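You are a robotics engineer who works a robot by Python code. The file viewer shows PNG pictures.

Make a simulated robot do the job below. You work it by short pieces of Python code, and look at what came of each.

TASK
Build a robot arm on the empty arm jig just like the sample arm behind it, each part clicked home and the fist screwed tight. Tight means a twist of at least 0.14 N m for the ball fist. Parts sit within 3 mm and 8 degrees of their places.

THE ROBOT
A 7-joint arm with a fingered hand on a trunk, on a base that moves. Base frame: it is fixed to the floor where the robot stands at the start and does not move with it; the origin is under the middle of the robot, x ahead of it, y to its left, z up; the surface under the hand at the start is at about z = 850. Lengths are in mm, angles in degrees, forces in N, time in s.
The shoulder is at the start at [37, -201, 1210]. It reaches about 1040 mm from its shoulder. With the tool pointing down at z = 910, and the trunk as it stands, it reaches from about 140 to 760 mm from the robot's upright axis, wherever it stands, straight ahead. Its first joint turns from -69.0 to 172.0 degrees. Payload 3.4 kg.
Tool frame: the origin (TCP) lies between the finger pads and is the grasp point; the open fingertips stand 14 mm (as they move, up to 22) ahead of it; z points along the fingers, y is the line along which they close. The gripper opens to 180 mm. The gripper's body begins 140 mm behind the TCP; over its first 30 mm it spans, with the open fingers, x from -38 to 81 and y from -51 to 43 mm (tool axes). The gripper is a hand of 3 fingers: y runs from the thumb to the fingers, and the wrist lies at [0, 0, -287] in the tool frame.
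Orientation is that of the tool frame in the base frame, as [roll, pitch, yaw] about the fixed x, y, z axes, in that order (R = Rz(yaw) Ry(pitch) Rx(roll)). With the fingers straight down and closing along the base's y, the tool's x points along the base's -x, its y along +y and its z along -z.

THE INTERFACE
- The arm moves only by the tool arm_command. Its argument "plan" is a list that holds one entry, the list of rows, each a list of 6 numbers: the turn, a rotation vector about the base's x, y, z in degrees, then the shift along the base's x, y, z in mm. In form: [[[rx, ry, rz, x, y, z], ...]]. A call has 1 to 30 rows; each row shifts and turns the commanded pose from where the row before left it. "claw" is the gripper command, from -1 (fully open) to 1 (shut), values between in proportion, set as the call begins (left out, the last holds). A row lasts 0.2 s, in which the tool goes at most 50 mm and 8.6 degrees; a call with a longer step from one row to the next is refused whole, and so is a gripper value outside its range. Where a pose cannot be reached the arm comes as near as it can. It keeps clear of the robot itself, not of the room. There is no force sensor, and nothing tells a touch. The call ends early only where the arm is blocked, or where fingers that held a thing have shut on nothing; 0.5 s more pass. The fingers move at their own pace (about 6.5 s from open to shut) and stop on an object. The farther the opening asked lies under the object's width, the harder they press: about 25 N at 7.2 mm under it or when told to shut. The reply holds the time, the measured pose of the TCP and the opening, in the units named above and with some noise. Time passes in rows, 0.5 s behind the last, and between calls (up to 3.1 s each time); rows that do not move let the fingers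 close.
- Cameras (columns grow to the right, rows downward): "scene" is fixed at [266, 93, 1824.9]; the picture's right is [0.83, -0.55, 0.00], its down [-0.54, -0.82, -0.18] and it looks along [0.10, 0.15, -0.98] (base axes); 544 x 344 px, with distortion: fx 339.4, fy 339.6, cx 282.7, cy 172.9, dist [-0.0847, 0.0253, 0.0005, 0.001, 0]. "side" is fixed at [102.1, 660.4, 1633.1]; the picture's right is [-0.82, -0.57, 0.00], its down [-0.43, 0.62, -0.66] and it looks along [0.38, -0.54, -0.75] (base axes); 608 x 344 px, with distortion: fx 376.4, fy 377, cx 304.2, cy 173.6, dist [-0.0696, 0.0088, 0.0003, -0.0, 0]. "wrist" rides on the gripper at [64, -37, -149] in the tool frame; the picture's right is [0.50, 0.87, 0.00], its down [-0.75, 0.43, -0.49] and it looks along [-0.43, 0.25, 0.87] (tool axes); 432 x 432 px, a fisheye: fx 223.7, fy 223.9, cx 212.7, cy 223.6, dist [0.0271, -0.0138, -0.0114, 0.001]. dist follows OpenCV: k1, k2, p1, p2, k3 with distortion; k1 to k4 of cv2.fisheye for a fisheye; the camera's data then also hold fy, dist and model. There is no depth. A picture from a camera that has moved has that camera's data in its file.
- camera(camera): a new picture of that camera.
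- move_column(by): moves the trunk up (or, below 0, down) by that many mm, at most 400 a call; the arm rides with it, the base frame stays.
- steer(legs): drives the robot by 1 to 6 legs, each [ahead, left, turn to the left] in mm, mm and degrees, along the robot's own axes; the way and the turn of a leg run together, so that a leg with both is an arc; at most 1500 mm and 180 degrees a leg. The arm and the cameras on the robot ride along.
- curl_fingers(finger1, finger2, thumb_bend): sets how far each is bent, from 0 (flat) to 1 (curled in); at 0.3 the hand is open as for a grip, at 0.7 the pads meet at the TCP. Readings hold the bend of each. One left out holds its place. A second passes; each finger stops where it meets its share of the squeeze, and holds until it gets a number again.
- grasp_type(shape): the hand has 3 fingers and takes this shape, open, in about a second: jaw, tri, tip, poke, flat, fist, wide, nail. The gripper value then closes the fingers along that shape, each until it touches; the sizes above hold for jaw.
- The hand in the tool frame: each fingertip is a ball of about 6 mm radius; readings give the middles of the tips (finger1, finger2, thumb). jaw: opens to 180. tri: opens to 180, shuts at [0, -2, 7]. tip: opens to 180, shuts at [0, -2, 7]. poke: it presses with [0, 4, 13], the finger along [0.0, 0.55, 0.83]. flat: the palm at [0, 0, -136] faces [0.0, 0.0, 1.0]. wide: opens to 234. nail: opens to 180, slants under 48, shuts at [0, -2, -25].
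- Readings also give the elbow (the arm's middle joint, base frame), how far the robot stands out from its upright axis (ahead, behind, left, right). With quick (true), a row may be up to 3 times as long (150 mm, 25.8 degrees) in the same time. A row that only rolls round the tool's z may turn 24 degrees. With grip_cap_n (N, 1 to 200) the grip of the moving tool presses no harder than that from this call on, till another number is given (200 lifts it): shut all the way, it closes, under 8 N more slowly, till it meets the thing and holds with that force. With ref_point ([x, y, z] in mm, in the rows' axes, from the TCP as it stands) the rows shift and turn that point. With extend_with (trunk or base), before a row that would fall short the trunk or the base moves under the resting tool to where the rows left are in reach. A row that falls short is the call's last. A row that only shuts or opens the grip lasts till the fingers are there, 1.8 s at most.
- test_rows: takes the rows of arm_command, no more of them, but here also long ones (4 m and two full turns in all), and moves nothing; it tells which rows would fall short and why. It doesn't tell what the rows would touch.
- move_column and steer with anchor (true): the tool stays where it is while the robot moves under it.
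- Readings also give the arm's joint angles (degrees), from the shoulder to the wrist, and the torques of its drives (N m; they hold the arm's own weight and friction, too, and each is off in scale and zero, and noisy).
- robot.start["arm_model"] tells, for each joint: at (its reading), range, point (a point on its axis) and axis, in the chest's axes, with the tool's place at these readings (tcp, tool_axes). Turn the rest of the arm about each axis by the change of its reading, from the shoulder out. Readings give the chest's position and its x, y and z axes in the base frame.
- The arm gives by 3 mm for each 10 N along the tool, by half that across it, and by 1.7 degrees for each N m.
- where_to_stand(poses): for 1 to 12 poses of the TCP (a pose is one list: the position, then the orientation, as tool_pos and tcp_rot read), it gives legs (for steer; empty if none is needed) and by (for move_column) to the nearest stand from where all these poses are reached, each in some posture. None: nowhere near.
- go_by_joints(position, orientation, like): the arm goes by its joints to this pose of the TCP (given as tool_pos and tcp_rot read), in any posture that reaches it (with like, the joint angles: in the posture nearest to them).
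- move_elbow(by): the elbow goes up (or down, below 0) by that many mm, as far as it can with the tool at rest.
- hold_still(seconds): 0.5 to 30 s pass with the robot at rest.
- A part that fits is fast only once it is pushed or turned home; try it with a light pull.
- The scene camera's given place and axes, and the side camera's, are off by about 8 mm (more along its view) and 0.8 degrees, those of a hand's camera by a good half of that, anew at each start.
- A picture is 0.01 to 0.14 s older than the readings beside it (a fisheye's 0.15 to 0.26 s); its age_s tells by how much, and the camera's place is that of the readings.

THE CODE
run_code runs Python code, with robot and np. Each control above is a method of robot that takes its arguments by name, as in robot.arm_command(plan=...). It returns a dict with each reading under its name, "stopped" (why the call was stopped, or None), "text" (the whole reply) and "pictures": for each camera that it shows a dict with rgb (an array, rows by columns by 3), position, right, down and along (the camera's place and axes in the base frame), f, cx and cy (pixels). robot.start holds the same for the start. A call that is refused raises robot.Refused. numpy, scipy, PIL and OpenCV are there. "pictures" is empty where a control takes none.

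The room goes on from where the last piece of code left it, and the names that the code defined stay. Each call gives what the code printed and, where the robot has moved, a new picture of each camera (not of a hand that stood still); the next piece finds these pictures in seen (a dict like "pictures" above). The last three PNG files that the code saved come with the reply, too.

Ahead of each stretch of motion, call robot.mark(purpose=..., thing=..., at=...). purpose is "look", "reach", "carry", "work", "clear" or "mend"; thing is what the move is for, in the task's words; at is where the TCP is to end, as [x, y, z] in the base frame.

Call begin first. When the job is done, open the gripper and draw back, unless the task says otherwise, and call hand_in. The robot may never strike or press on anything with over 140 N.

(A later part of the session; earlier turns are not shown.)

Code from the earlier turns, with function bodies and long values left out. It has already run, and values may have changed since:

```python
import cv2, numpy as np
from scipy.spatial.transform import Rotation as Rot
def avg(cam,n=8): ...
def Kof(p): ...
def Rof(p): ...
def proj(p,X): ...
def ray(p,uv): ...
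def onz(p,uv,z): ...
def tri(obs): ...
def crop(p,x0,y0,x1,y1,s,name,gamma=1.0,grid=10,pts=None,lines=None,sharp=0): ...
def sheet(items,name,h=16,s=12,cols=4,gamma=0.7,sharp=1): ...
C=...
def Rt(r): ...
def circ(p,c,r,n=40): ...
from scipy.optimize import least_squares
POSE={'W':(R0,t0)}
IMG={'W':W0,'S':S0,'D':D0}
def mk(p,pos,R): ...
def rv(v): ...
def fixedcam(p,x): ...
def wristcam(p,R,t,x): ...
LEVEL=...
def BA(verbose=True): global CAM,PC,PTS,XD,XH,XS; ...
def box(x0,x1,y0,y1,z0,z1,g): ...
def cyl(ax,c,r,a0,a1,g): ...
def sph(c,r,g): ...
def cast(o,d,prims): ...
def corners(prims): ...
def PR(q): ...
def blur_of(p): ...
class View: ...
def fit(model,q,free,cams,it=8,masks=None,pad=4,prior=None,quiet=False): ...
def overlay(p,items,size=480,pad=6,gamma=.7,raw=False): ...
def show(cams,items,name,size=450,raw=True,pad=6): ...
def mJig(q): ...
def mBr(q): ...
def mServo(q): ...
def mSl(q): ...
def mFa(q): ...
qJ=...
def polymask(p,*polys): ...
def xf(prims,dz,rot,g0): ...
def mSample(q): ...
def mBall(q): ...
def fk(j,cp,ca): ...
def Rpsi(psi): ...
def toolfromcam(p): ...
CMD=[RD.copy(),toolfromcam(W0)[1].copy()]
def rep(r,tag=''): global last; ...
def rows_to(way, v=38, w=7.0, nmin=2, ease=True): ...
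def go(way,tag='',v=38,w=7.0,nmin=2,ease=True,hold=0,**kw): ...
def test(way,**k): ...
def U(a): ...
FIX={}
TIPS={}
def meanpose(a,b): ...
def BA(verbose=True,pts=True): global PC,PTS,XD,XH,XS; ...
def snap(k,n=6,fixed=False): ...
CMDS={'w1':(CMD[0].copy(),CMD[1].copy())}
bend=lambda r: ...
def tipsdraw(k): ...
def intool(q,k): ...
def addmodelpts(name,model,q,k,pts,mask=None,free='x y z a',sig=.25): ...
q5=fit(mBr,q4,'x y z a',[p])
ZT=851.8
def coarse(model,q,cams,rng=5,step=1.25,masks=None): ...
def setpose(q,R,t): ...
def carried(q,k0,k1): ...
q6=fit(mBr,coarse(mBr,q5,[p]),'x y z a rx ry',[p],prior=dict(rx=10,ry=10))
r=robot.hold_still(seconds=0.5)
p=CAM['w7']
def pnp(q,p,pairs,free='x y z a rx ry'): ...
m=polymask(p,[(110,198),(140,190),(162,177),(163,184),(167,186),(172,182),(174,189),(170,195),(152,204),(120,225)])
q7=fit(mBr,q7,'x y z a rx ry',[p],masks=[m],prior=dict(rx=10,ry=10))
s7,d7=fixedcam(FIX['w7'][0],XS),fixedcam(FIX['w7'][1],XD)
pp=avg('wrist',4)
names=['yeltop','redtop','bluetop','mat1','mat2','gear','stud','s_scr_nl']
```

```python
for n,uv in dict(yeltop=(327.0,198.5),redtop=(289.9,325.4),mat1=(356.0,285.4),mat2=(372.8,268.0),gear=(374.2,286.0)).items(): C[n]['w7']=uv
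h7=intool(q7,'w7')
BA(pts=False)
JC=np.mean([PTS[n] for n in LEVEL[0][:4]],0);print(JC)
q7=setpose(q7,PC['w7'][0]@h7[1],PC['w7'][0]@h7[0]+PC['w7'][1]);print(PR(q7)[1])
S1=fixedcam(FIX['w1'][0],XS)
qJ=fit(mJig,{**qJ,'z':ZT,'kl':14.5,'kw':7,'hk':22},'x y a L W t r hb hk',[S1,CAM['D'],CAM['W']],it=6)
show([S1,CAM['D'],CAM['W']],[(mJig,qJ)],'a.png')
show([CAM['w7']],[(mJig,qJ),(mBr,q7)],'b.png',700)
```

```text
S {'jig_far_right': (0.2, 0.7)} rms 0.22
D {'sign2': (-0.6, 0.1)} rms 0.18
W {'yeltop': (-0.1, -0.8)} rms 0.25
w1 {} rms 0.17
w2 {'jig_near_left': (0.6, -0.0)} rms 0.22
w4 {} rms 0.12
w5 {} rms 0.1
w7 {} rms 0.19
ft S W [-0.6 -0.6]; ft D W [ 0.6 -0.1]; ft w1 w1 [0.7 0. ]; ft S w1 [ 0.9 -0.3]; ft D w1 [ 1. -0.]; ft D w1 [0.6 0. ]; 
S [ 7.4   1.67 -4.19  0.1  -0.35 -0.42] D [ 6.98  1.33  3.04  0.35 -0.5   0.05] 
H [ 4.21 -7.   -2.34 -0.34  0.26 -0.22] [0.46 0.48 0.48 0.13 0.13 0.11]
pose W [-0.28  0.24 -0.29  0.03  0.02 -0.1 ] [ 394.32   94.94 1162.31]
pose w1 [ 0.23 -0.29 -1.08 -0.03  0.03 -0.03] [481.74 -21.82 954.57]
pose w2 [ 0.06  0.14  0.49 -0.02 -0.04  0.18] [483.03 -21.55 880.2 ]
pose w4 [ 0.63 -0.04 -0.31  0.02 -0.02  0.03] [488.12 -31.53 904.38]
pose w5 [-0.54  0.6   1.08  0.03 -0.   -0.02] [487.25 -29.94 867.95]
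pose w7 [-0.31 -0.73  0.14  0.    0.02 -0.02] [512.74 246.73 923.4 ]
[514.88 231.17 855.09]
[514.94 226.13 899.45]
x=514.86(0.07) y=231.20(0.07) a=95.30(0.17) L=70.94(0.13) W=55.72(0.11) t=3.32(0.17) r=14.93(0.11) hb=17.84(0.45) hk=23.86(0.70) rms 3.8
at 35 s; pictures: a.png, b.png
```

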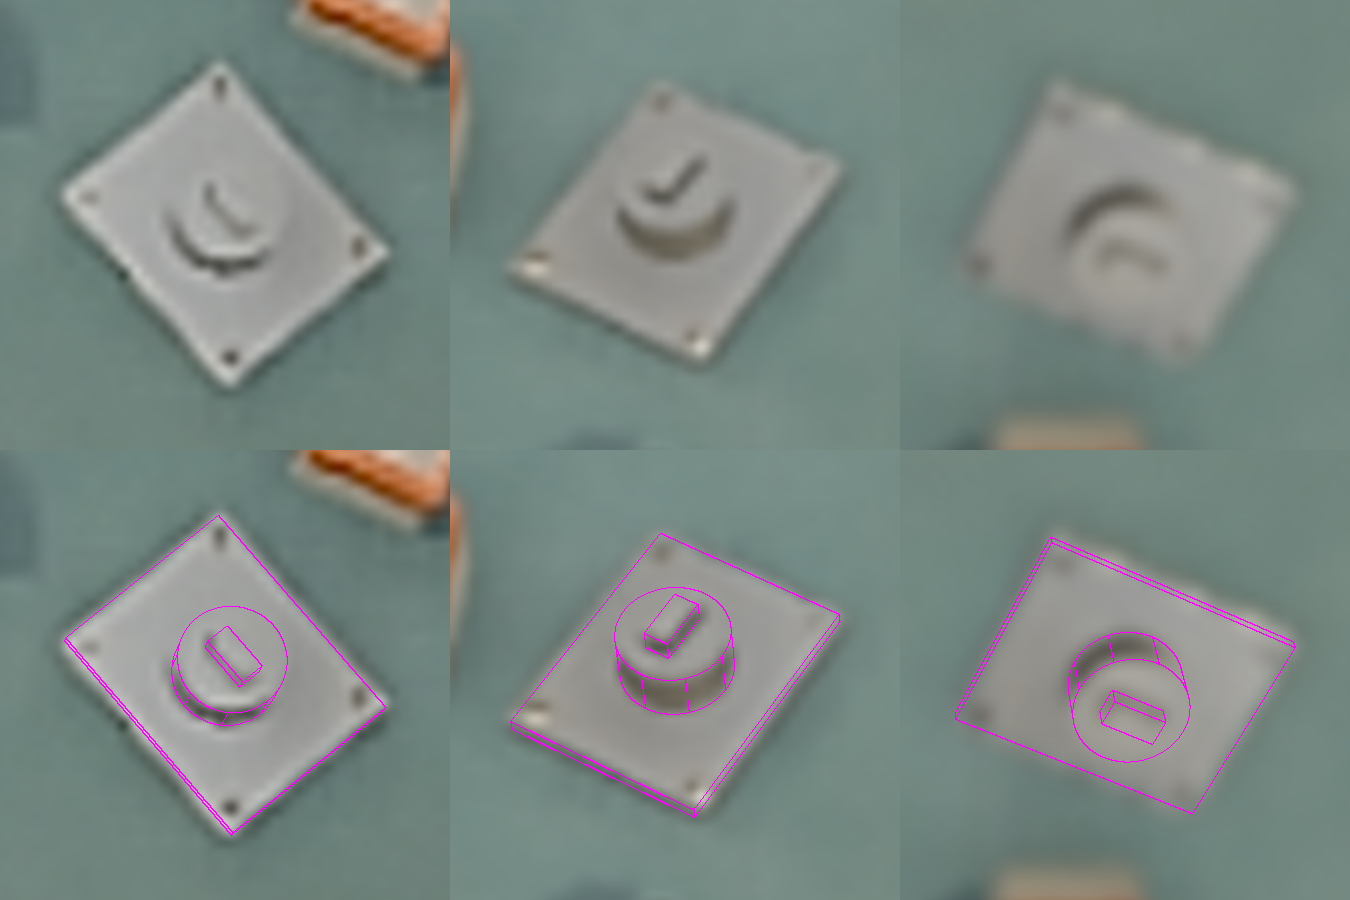

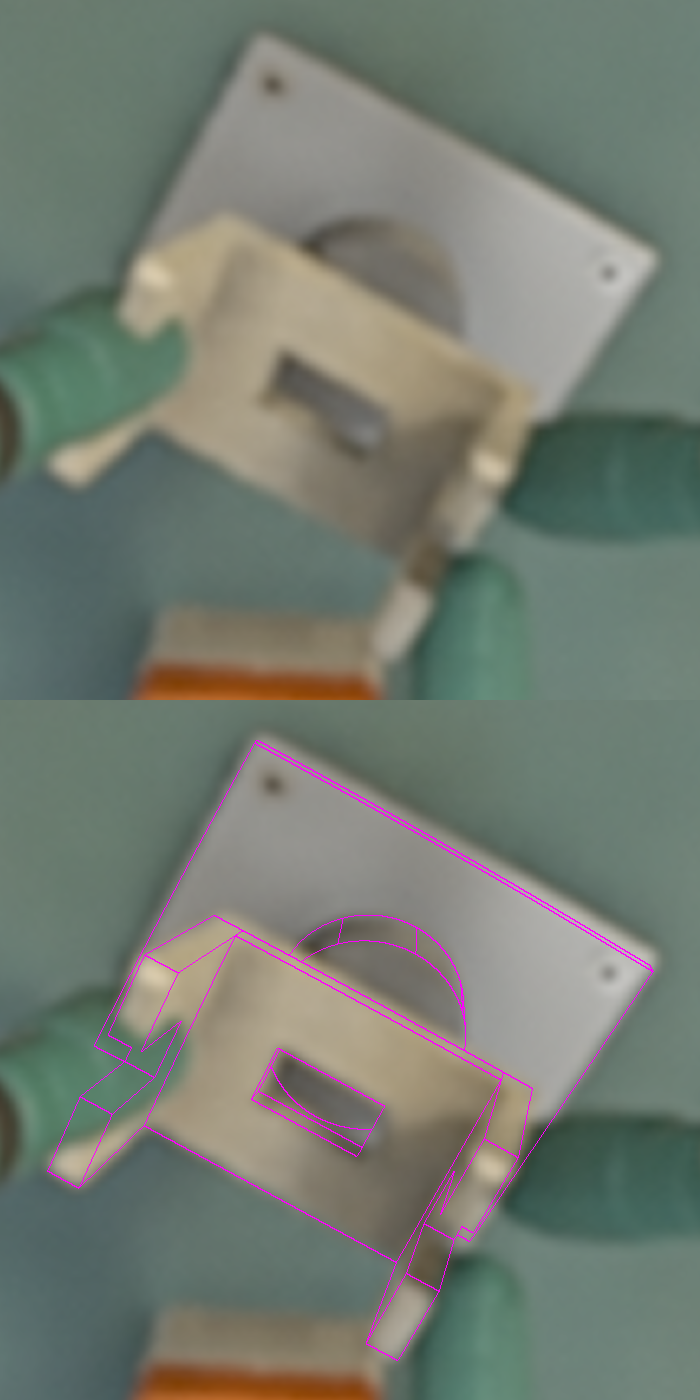

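```python
JC=np.array([514.9,231.2,0]);JA=95.8
CMD[1]=PC['w7'][1].copy()
def handfor(h,t,a):
    R=rv([0,0,a])@h[1].T;return R,np.array(t)-R@h[0]
Rg,g=handfor(h7,JC+[0,0,880],JA);print(g)
robot.mark(purpose='carry',thing='lower bracket of the robot arm',at=g.tolist())
r=go([(Rg,g)],'over key',v=14,w=7,hold=2)
p=snap('w8',fixed=True)
crop(p,120,120,280,270,8,'b.png',0.7,grid=10,sharp=1)
```

```text
[514.26 255.53 900.26]
over key t 37.1 stop None pos [515.2 254.5 900.4] d [ 0.9 -1.   0.1] drot [-0.06 -0.03 -0.23]
   gap 37.8 bend [0.68, 0.68, 0.51] tips [[9.0, 4.8, 6.8], [-9.2, 4.8, 7.0], [0.1, -45.6, 6.0]] 
   j [102.8, 19.2, -106.4, 87.2, -82.6, 86.8, 152.5] tq [21.95, 3.03, 9.33, 0.74, 0.61, 0.3, 0.24]
w8 tool [514.79 255.5  900.72] cam d [0.11 0.97 0.78] [-0.07 -0.14 -0.09]
at 37 s; pictures: scene, wrist, side, b.png
```

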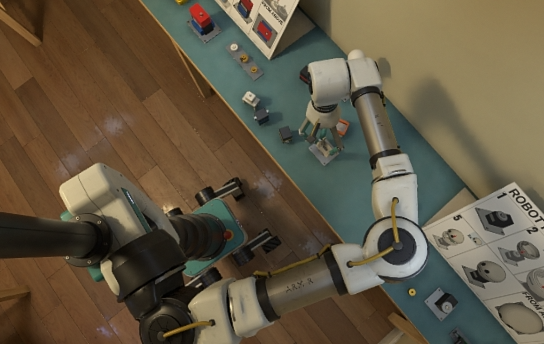

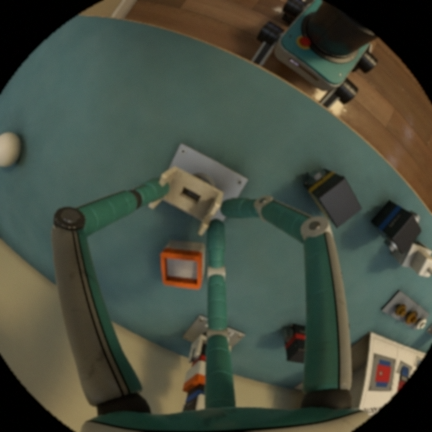

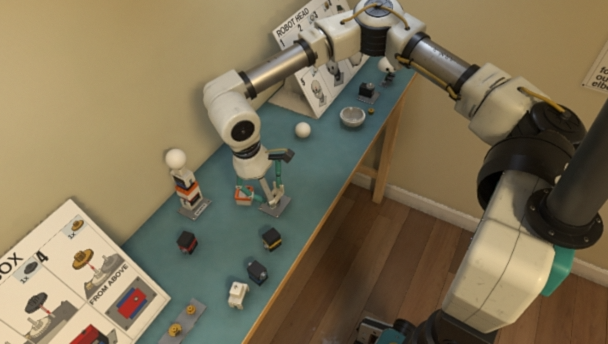

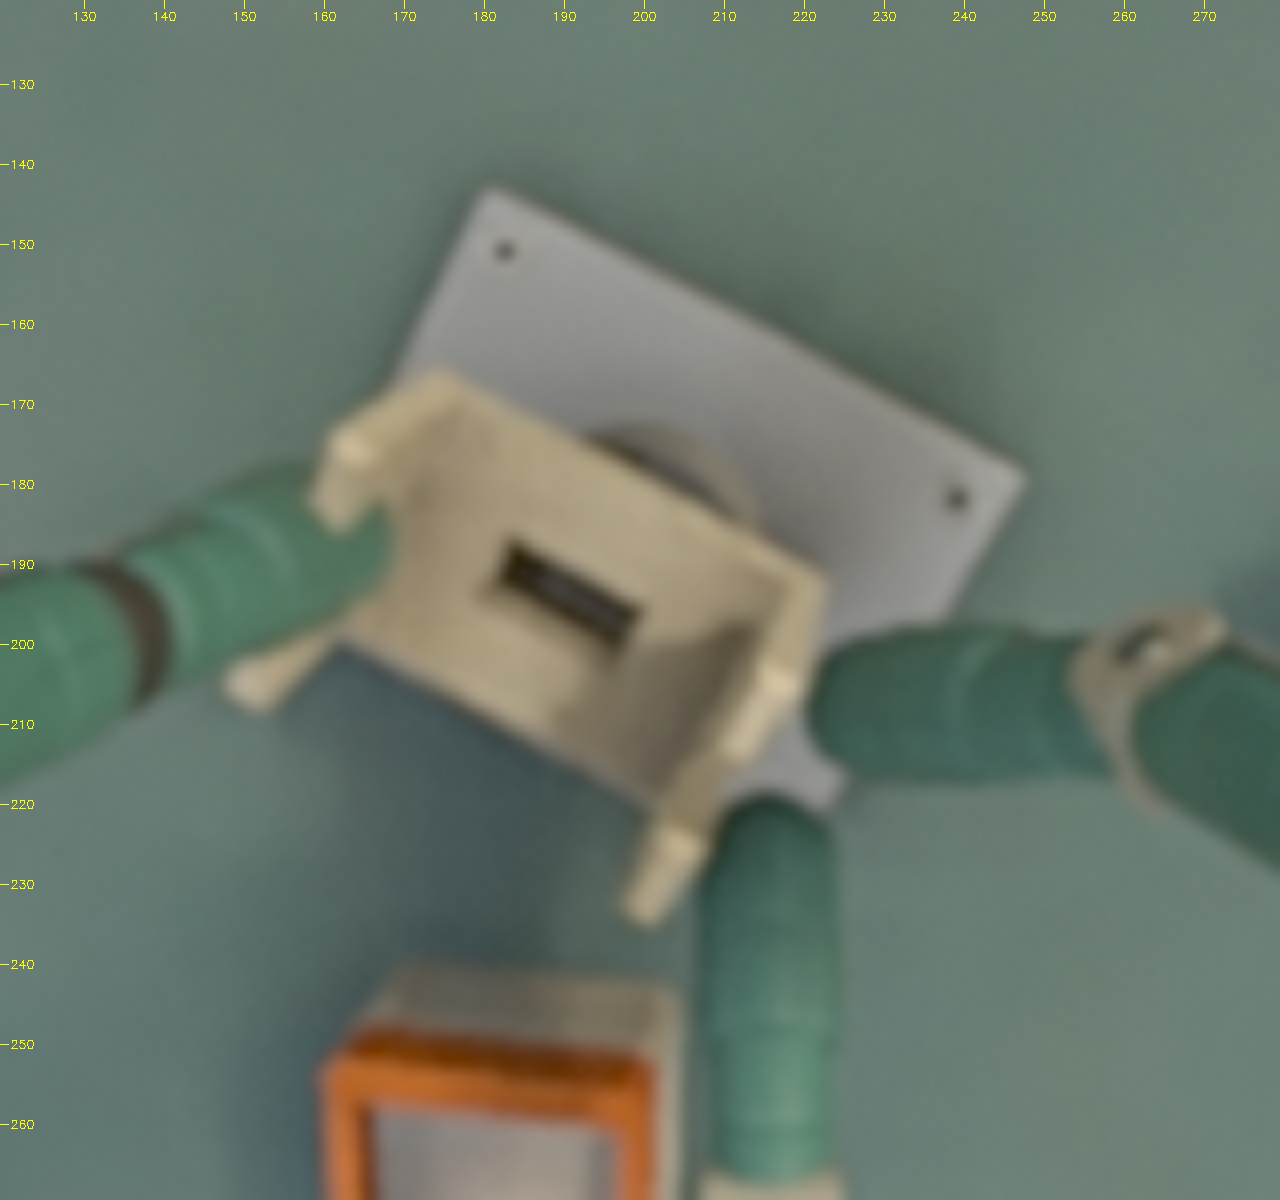

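```python
def blob(p,uv,h=3,dark=True):
    g=p['rgb'].mean(2);u,v=uv
    for _ in range(3):
        a=cv2.getRectSubPix(g.astype(np.float32),(2*h+1,2*h+1),(float(u),float(v)));b=np.median(np.r_[a[0],a[-1],a[:,0],a[:,-1]])
        w=np.maximum((b-a) if dark else (a-b),0);w=np.maximum(w-.3*w.max(),0);yy,xx=np.mgrid[-h:h+1,-h:h+1];u+=(w*xx).sum()/w.sum();v+=(w*yy).sum()/w.sum()
    return (u,v)
C['jig_near_right']['w8']=blob(p,(182.5,150.7));C['jig_near_left']['w8']=blob(p,(239,181.7))
BA(pts=False)
JC=np.mean([PTS[n] for n in LEVEL[0][:4]],0)*[1,1,0];print(JC)
p=CAM['w8']
q8=carried(q7,'w7','w8');q8['y']-=3.3
m=polymask(p,[(110,194),(135,188),(158,176),(158,183),(162,186),(167,181),(170,189),(166,195),(148,203),(120,222)])
s8,d8=fixedcam(FIX['w8'][0],XS),fixedcam(FIX['w8'][1],XD)
q8=fit(mBr,q8,'x y z a rx ry',[p],masks=[m],prior=dict(rx=10,ry=10),it=10);print(intool(q8,'w8'))
show([p,s8,d8],[(mJig,qJ),(mBr,q8)],'b.png',600,pad=2)
```

```text
S {'jig_far_right': (0.2, 0.6)} rms 0.21
D {'sign2': (-0.6, 0.1)} rms 0.19
W {'yeltop': (-0.1, -0.8)} rms 0.25
w1 {} rms 0.17
w2 {'jig_near_left': (0.6, -0.0)} rms 0.22
w4 {} rms 0.12
w5 {} rms 0.1
w7 {} rms 0.19
w8 {} rms 0.05
ft S W [-0.6 -0.6]; ft D W [ 0.6 -0.1]; ft w1 w1 [0.7 0.1]; ft S w1 [ 0.9 -0.3]; ft D w1 [ 1. -0.]; ft D w1 [0.6 0. ]; 
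S [ 7.33  1.75 -4.1   0.11 -0.36 -0.45] D [ 7.15  1.59  3.16  0.36 -0.51  0.02] 
H [ 4.26 -6.96 -2.35 -0.34  0.26 -0.19] [0.45 0.48 0.48 0.13 0.13 0.1 ]
pose W [-0.23  0.31 -0.28  0.04  0.02 -0.1 ] [ 394.37   95.01 1162.32]
pose w1 [ 0.29 -0.29 -1.09 -0.04  0.03 -0.03] [481.79 -21.82 954.56]
pose w2 [ 0.13  0.13  0.48 -0.02 -0.04  0.17] [483.1  -21.55 880.18]
pose w4 [ 0.69 -0.05 -0.33  0.02 -0.02  0.03] [488.18 -31.54 904.36]
pose w5 [-0.47  0.59  1.06  0.03 -0.   -0.02] [487.32 -29.94 867.92]
pose w7 [-0.09 -0.67  0.12  0.01  0.01 -0.02] [512.96 246.78 923.38]
pose w8 [-0.52 -0.1   0.05 -0.    0.01 -0.  ] [514.27 255.4  900.77]
[515.11 231.2    0.  ]
x=515.71(0.06) y=227.68(0.06) z=881.86(0.12) a=96.81(0.12) rx=-1.42(0.18) ry=0.91(0.21) rms 6.4
(array([ -0.72, -24.34,  23.14]), array([[ 0.06,  1.  ,  0.03],
       [ 0.99, -0.06, -0.14],
       [-0.14,  0.03, -0.99]]))
at 37 s; pictures: b.png
```

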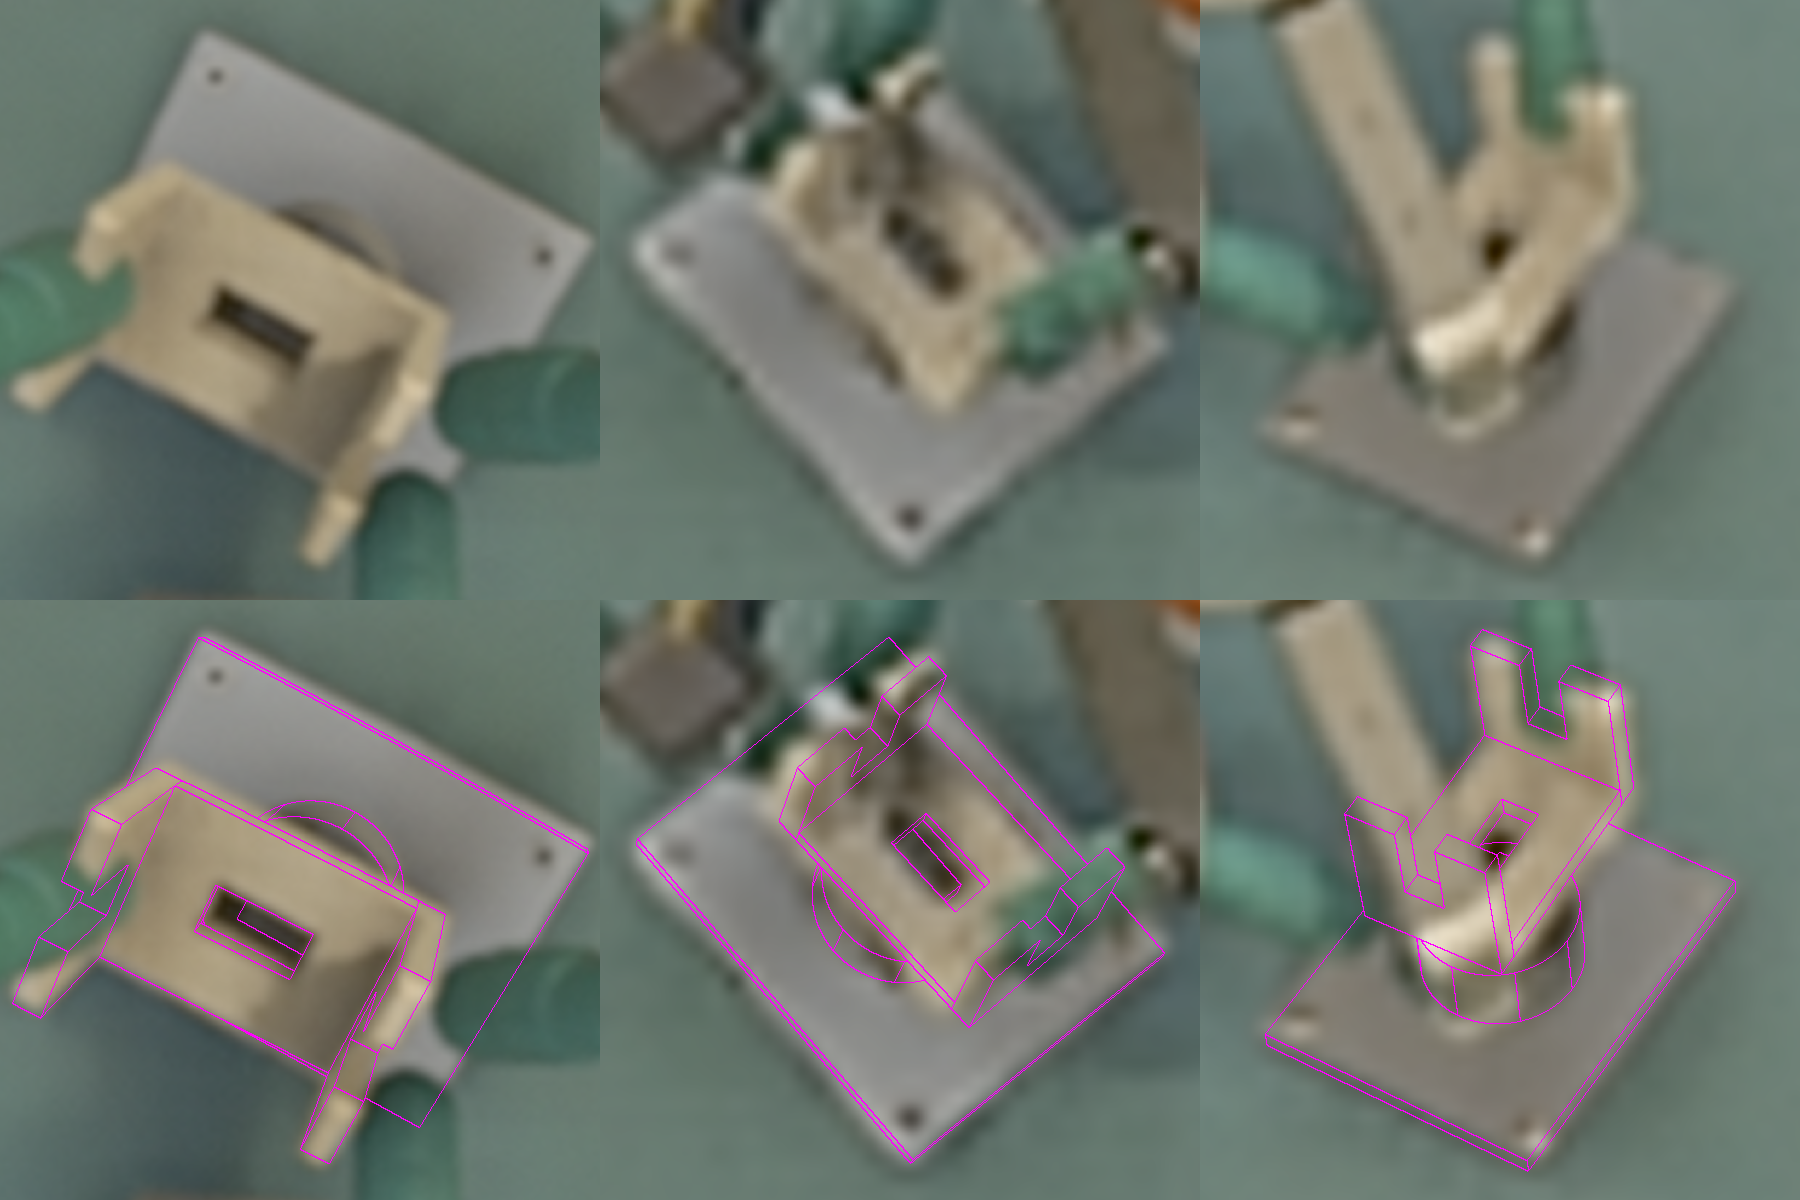

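```python
def fingersegs(tips):
    segs=[]
    for T,az in zip(tips,(30,150,-90)):
        u=U(az);r=T@u;base=u*34+[0,0,-137]
        rm=np.interp(r,[6,36,62,96],[52,64,74,76]);zm=np.interp(r,[6,36,62,96],[-58,-61,-66,-67]);sl=np.radians(np.interp(r,[6,36,62,96],[53,42,28,-5]))
        mid=u*rm+[0,0,zm];dj=T+30*(u*np.sin(sl)-np.array([0,0,np.cos(sl)]))
        segs+=[(T,dj,6.5),(dj,mid,8),(mid,base,9)]
    return segs
def fingermask(p,k,grow=1.0,body=True):
    R,t=PC[k];m=np.zeros(p['rgb'].shape[:2],np.uint8);segs=fingersegs(TIPS[k])
    if body and p['model']!='fisheye': segs=segs+[(np.array([0,0,-160.]),np.array([0,0,-290.]),48),(np.array([72,-46,-160.]),np.array([72,-46,-161.]),20),(np.array([72,-46,-165.]),np.array([0,0,-165.]),7)]
    for a,b,r in segs:
        for f in np.linspace(0,1,14): cv2.fillPoly(m,[np.round(circ(p,R@(a+f*(b-a))+t,r+grow,16)*8).astype(np.int32)],1,shift=3)
    return m>0
def mBr2(q): return mBr({**q,'H':q['t']+25.3,'sz':q['t']+9})
ms,md=fingermask(s8,'w8'),fingermask(d8,'w8')
q8b=fit(mBr2,{**q8,'z':878},'x y z a rx ry t',[p,s8,s8,s8,d8,d8],masks=[m,ms,ms,ms,md,md],prior=dict(rx=10,ry=10),it=8);print(intool(q8b,'w8'))
show([p,s8,d8],[(mJig,qJ),(mBr2,q8b)],'b.png',600,pad=2)
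def showmask(p,m): q=dict(p);q['rgb']=p['rgb']*(1-.4*m[...,None])+m[...,None]*np.array([80,0,0]);return q
crop(showmask(d8,md),230,150,310,230,8,'c.png')
```

```text
x=516.78(0.06) y=227.18(0.06) z=879.45(0.19) a=96.42(0.12) rx=-2.63(0.20) ry=0.04(0.22) t=3.74(0.17) rms 6.2
(array([ -1.86, -24.51,  25.56]), array([[ 0.05,  1.  ,  0.04],
       [ 0.99, -0.05, -0.12],
       [-0.11,  0.05, -0.99]]))
at 37 s; pictures: b.png, c.png
```

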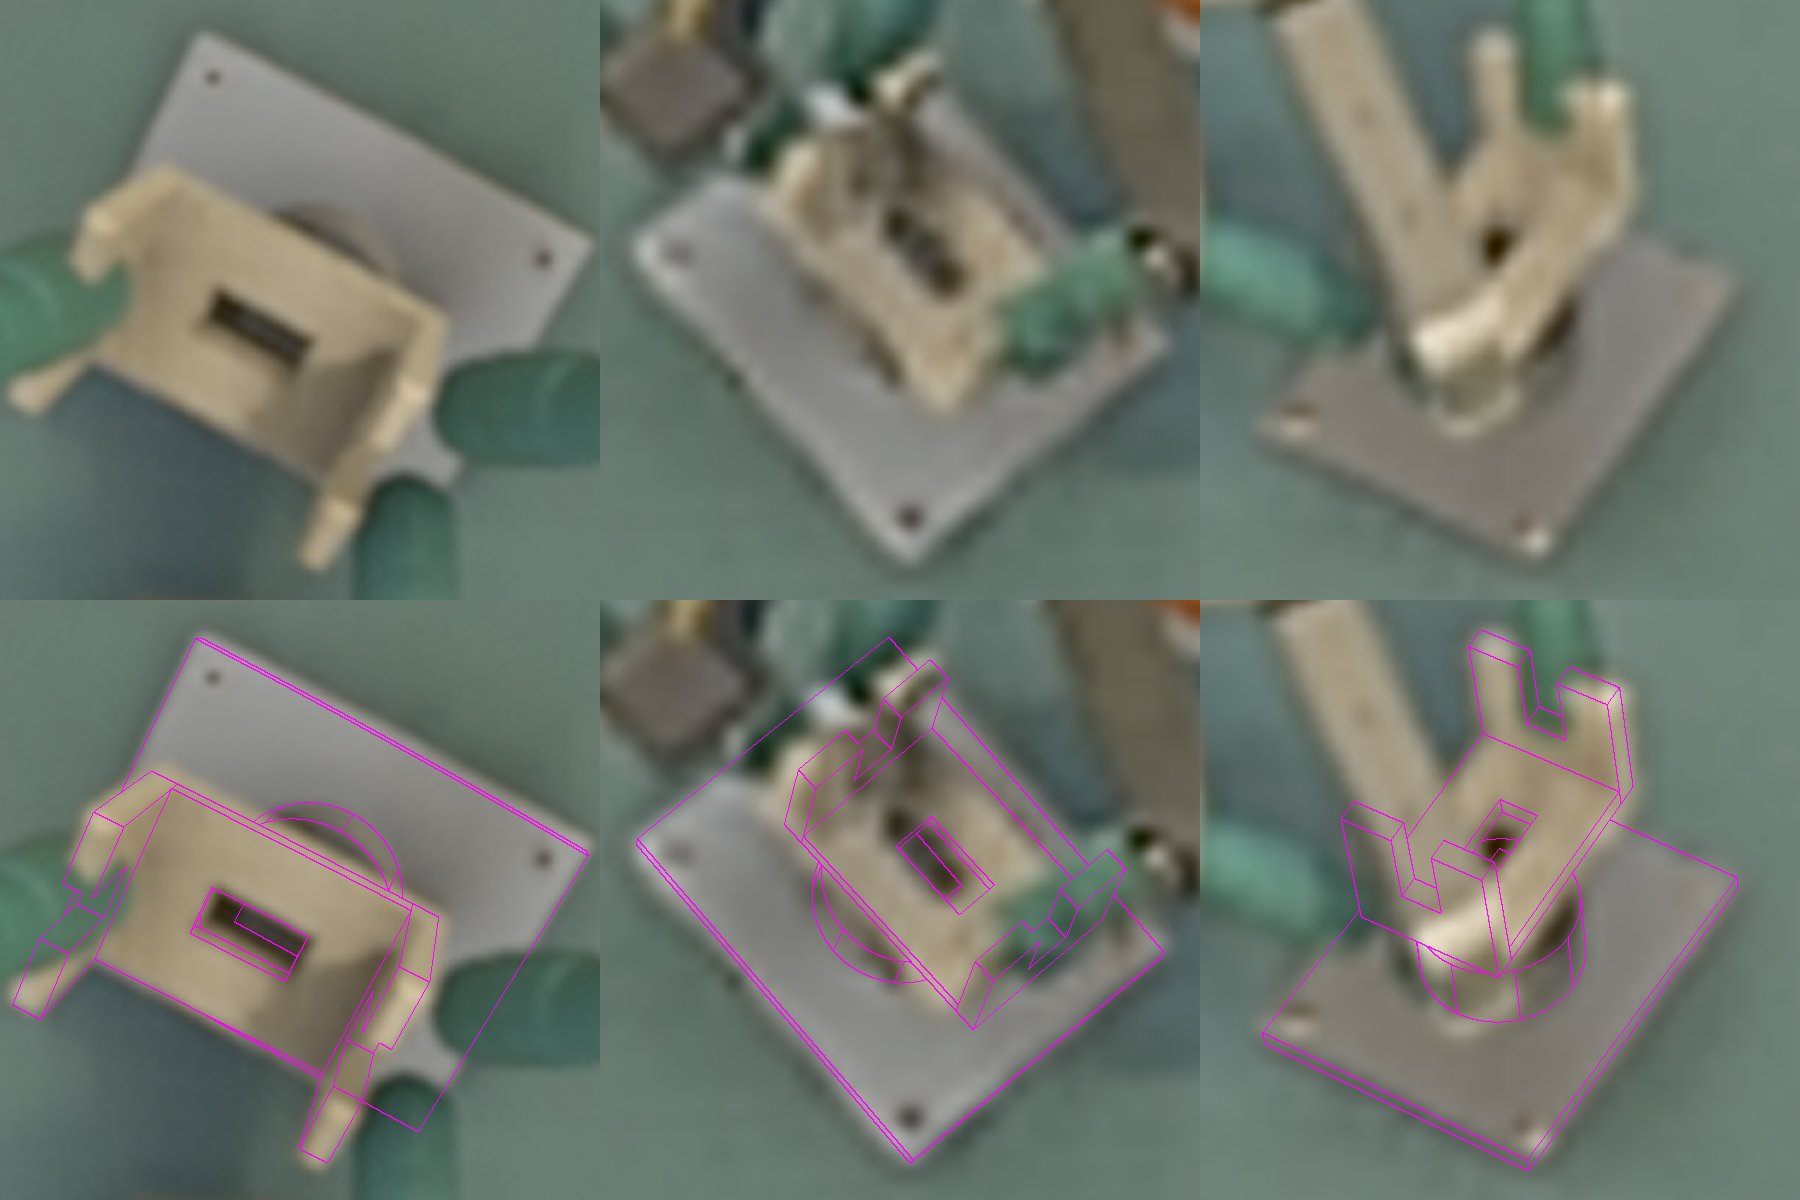

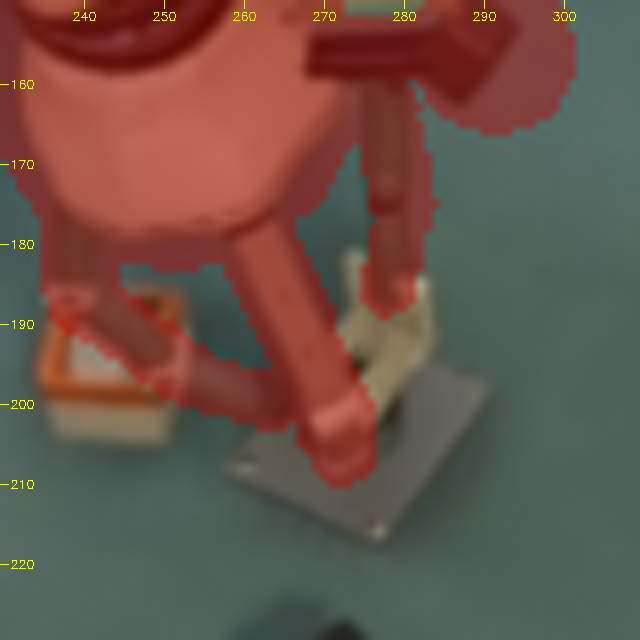

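```python
g=CMD[1]+[-0.6,2.6,-3]
robot.mark(purpose='carry',thing='lower bracket of the robot arm',at=g.tolist())
r=go([(rv([1.5,0,-0.8])@CMD[0],g)],'align',v=5,hold=3)
def anchor(k,pairs):
    R,t=POSE[k]
    def f(d):
        c=wristcam(IMG[k],rv(d[3:])@R,t+d[:3],XH)
        return np.r_[d[:3]/.8,d[3:]/.1,np.concatenate([(proj(c,X)[0]-uv)/.2 for X,uv in pairs])]
    s=least_squares(f,np.zeros(6));d=s.x;PC[k]=(rv(d[3:])@R,t+d[:3]);CAM[k]=wristcam(IMG[k],*PC[k],XH)
    print('anchor',d,'res',(s.fun[6:]*.2).round(2),'tool',PC[k][1],'vs cmd',PC[k][1]-CMDS[k][1]);return CAM[k]
def jiganchor(k,names=('jig_near_right','jig_near_left')):
    return anchor(k,[(PTS[n],blob(CAM[k],proj(CAM[k],PTS[n])[0])) for n in names])
def fx(k): return fixedcam(FIX[k][0],XS),fixedcam(FIX[k][1],XD)
snap('w9',fixed=True);p=jiganchor('w9')
q9=fit(mBr,coarse(mBr,carried(q8,'w8','w9'),[p],3,1),'x y z a rx ry',[p],masks=[fingermask(p,'w9',.3)],prior=dict(rx=10,ry=10),it=8);print(intool(q9,'w9'))
show([p,*fx('w9')],[(mJig,qJ),(mBr,q9)],'b.png',600,pad=2)
```

```text
align t 39.1 stop None pos [514.4 259.2 897.3] d [0.7 1.1 0. ] drot [-0.07  0.25 -0.4 ]
   gap 41.9 bend [0.68, 0.68, 0.48] tips [[10.7, 4.5, 6.5], [-8.6, 3.5, 8.0], [-1.2, -51.3, 5.1]] 
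   j [102.2, 19.9, -106.0, 87.3, -82.3, 85.8, 152.7] tq [21.57, 2.77, 9.3, 1.08, 0.63, 0.23, 0.27]
w9 tool [514.51 258.8  896.91] cam d [ 0.95  0.26 -0.74] [-0.1   0.33 -0.31]
anchor [-0.45 -0.93  0.74 -0.02  0.01 -0.01] res [-0.13 -0.15  0.09  0.1 ] tool [514.05 257.86 897.65] vs cmd [ 0.39 -0.27  0.39]
x=515.41(0.06) y=228.06(0.07) z=877.30(0.13) a=95.92(0.13) rx=-1.25(0.21) ry=1.45(0.23) rms 6.3
(array([ -1.17, -26.79,  24.19]), array([[ 0.06,  1.  ,  0.02],
       [ 0.99, -0.06, -0.12],
       [-0.11,  0.03, -0.99]]))
at 40 s; pictures: scene, wrist, side, b.png
```

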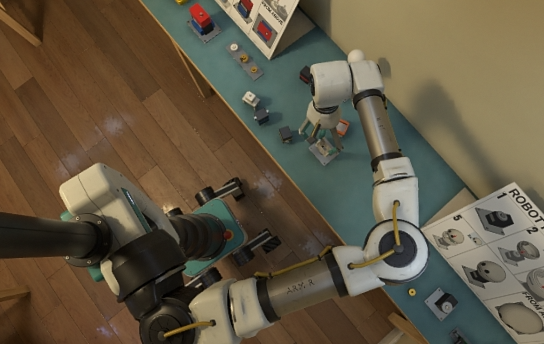

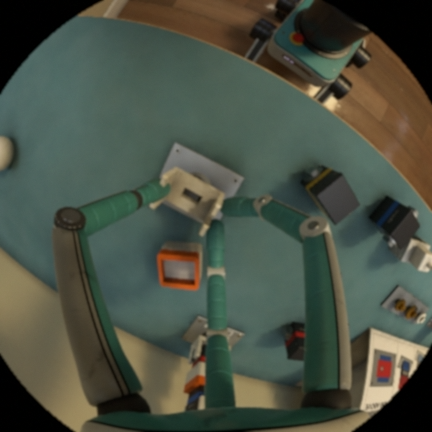

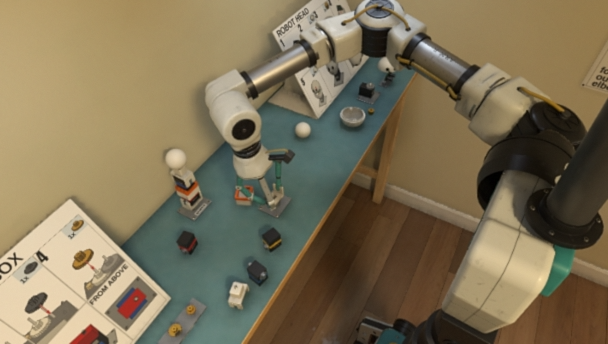

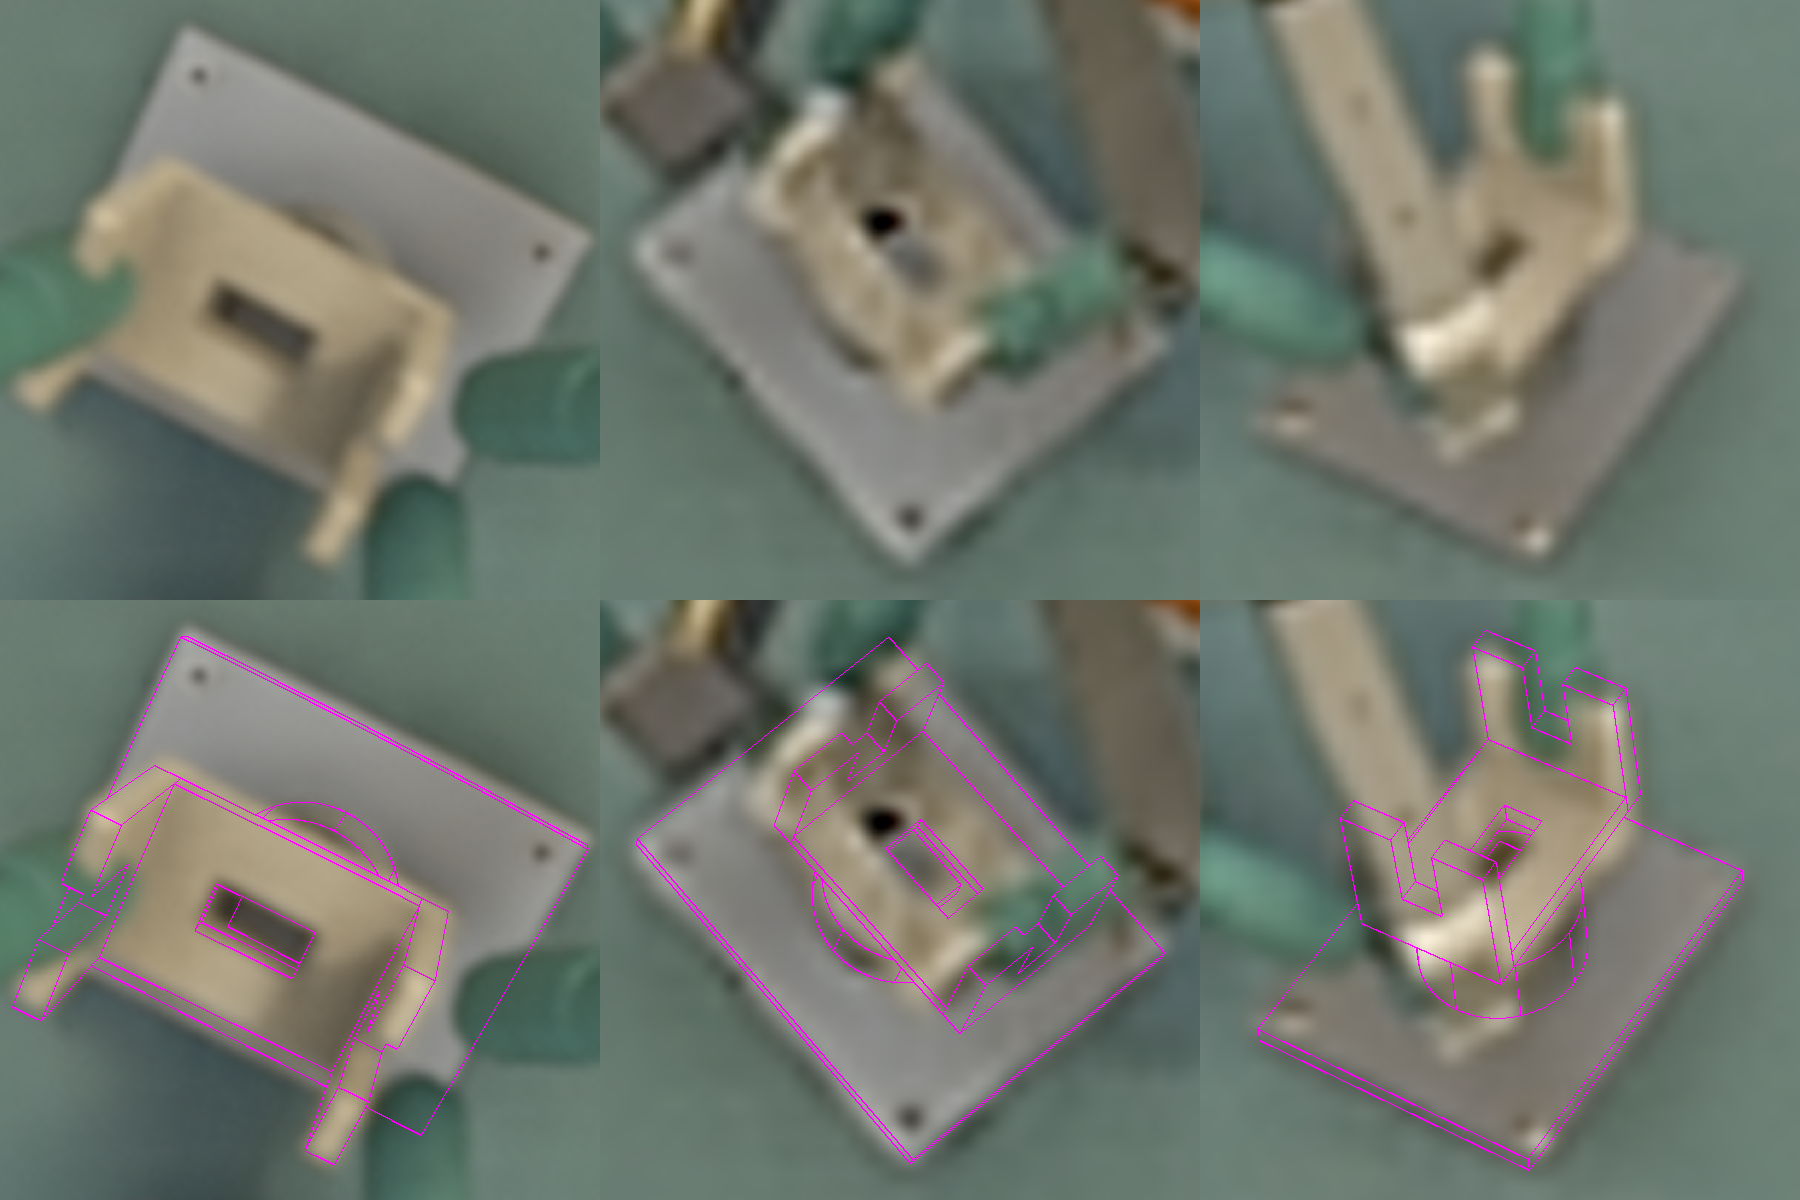

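```python
def holeuv(pp):
    g=cv2.GaussianBlur(pp['rgb'].astype(np.float32)[...,0],(0,0),1);T=cv2.GaussianBlur(IMG['w9']['rgb'].astype(np.float32)[...,0],(0,0),1)[168:215,160:215]
    rr=cv2.matchTemplate(g[153:230,145:230],T,cv2.TM_CCOEFF_NORMED);rr=cv2.resize(rr,None,fx=10,fy=10,interpolation=cv2.INTER_CUBIC);v,u=np.unravel_index(rr.argmax(),rr.shape);return round((u+.5)/10-15.5,1),round((v+.5)/10-15.5,1),round(float(rr.max()),2)
print('seen',holeuv(seen['wrist']))
for i in range(8):
    pp=robot.camera(camera='wrist')['pictures']['wrist'];print(holeuv(pp),pp['age_s'],pp['position'])
crop(pp,120,120,280,270,8,'b.png',0.7,grid=10,sharp=1)
```

```text
seen (np.float64(3.6), np.float64(2.2), 0.99)
(np.float64(3.6), np.float64(2.2), 0.99) 0.211 [ 458.8  239.7 1052.2]
(np.float64(3.6), np.float64(2.2), 0.99) 0.211 [ 458.8  239.7 1052.2]
(np.float64(3.6), np.float64(2.2), 0.99) 0.211 [ 458.8  239.7 1052.2]
(np.float64(3.6), np.float64(2.2), 0.99) 0.211 [ 458.8  239.7 1052.2]
(np.float64(3.6), np.float64(2.2), 0.99) 0.211 [ 458.8  239.7 1052.2]
(np.float64(3.6), np.float64(2.2), 0.99) 0.211 [ 458.8  239.7 1052.2]
(np.float64(3.6), np.float64(2.2), 0.99) 0.211 [ 458.8  239.7 1052.2]
(np.float64(3.6), np.float64(2.4), 0.99) 0.211 [ 458.8  239.7 1052.2]
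at 40 s; pictures: b.png
```

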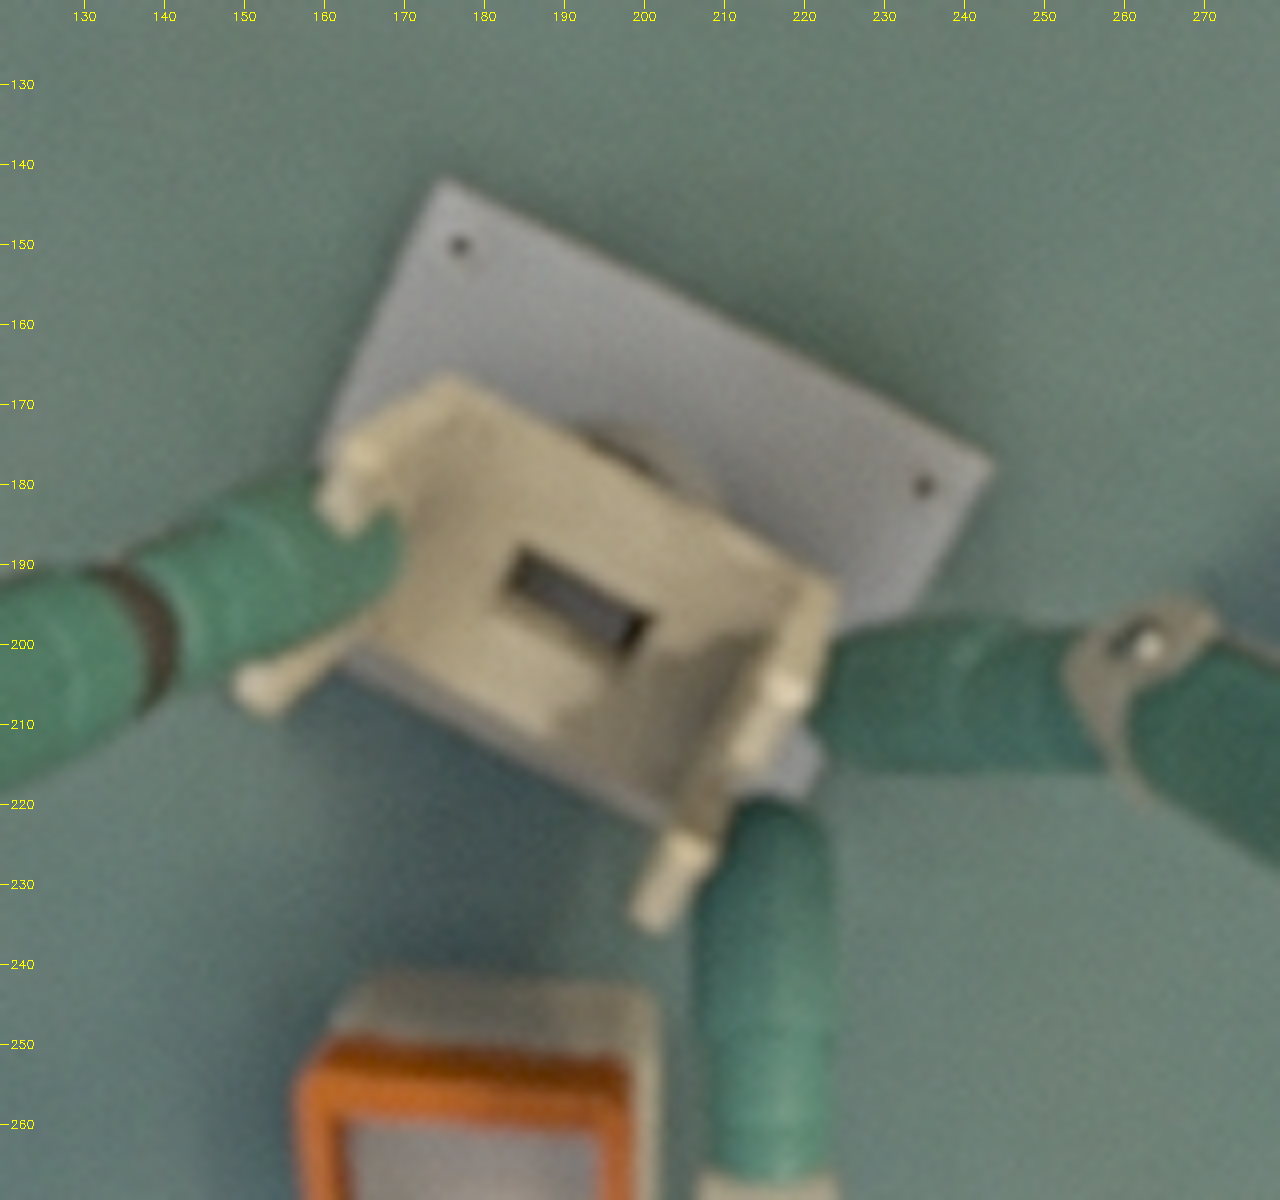

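```python
def snap(k,n=6,fixed=False):
    if fixed: robot.camera(camera='wrist');FIX[k]=(avg('scene',6),avg('side',6))
    p=avg('wrist',n);IMG[k]=p;POSE[k]=meanpose(toolfromcam(p),Rt(last));CAM[k]=wristcam(p,*POSE[k],XH);PC[k]=POSE[k];CMDS[k]=(CMD[0].copy(),CMD[1].copy())
    R,t=toolfromcam(p)
    print(k,'tool',POSE[k][1],'cam d',t-CMD[1],np.degrees(Rot.from_matrix(R@CMD[0].T).as_rotvec()).round(2))
    TIPS[k]=np.array(last['fingertips'])
    return CAM[k]
snap('w10',fixed=True);p=jiganchor('w10');TIPS['w10'][2]=[0,-47,6.5]
q10=fit(mBr,{**q9,'y':231.2},'x y z a rx ry',[p],masks=[fingermask(p,'w10',.3)],prior=dict(rx=10,ry=10),it=8);print(intool(q10,'w10'))
s,d=fx('w10')
fit(mBr,q10,'x y',[s],masks=[fingermask(s,'w10')]);fit(mBr,q10,'x y',[d],masks=[fingermask(d,'w10')])
show([p,s,d],[(mJig,qJ),(mBr,q10)],'b.png',600,pad=2)
crop(p,175,180,210,210,24,'a.png',0.55,grid=5,sharp=1)
```

```text
w10 tool [514.5  258.74 896.96] cam d [ 0.94  0.14 -0.64] [-0.11  0.33 -0.31]
anchor [-0.51 -0.78  0.88 -0.02  0.01 -0.01] res [-0.17 -0.12  0.14  0.09] tool [513.99 257.95 897.84] vs cmd [ 0.33 -0.18  0.58]
x=515.54(0.07) y=231.35(0.07) z=876.85(0.15) a=95.50(0.13) rx=-0.81(0.20) ry=1.00(0.28) rms 6.6
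(array([ -1.52, -23.54,  24.37]), array([[ 0.06,  1.  ,  0.03],
       [ 0.99, -0.05, -0.12],
       [-0.12,  0.04, -0.99]]))
x=515.54(0.26) y=231.74(0.22) rms 5.9
x=514.32(0.21) y=233.04(0.23) rms 4.3
at 40 s; pictures: b.png, a.png
```

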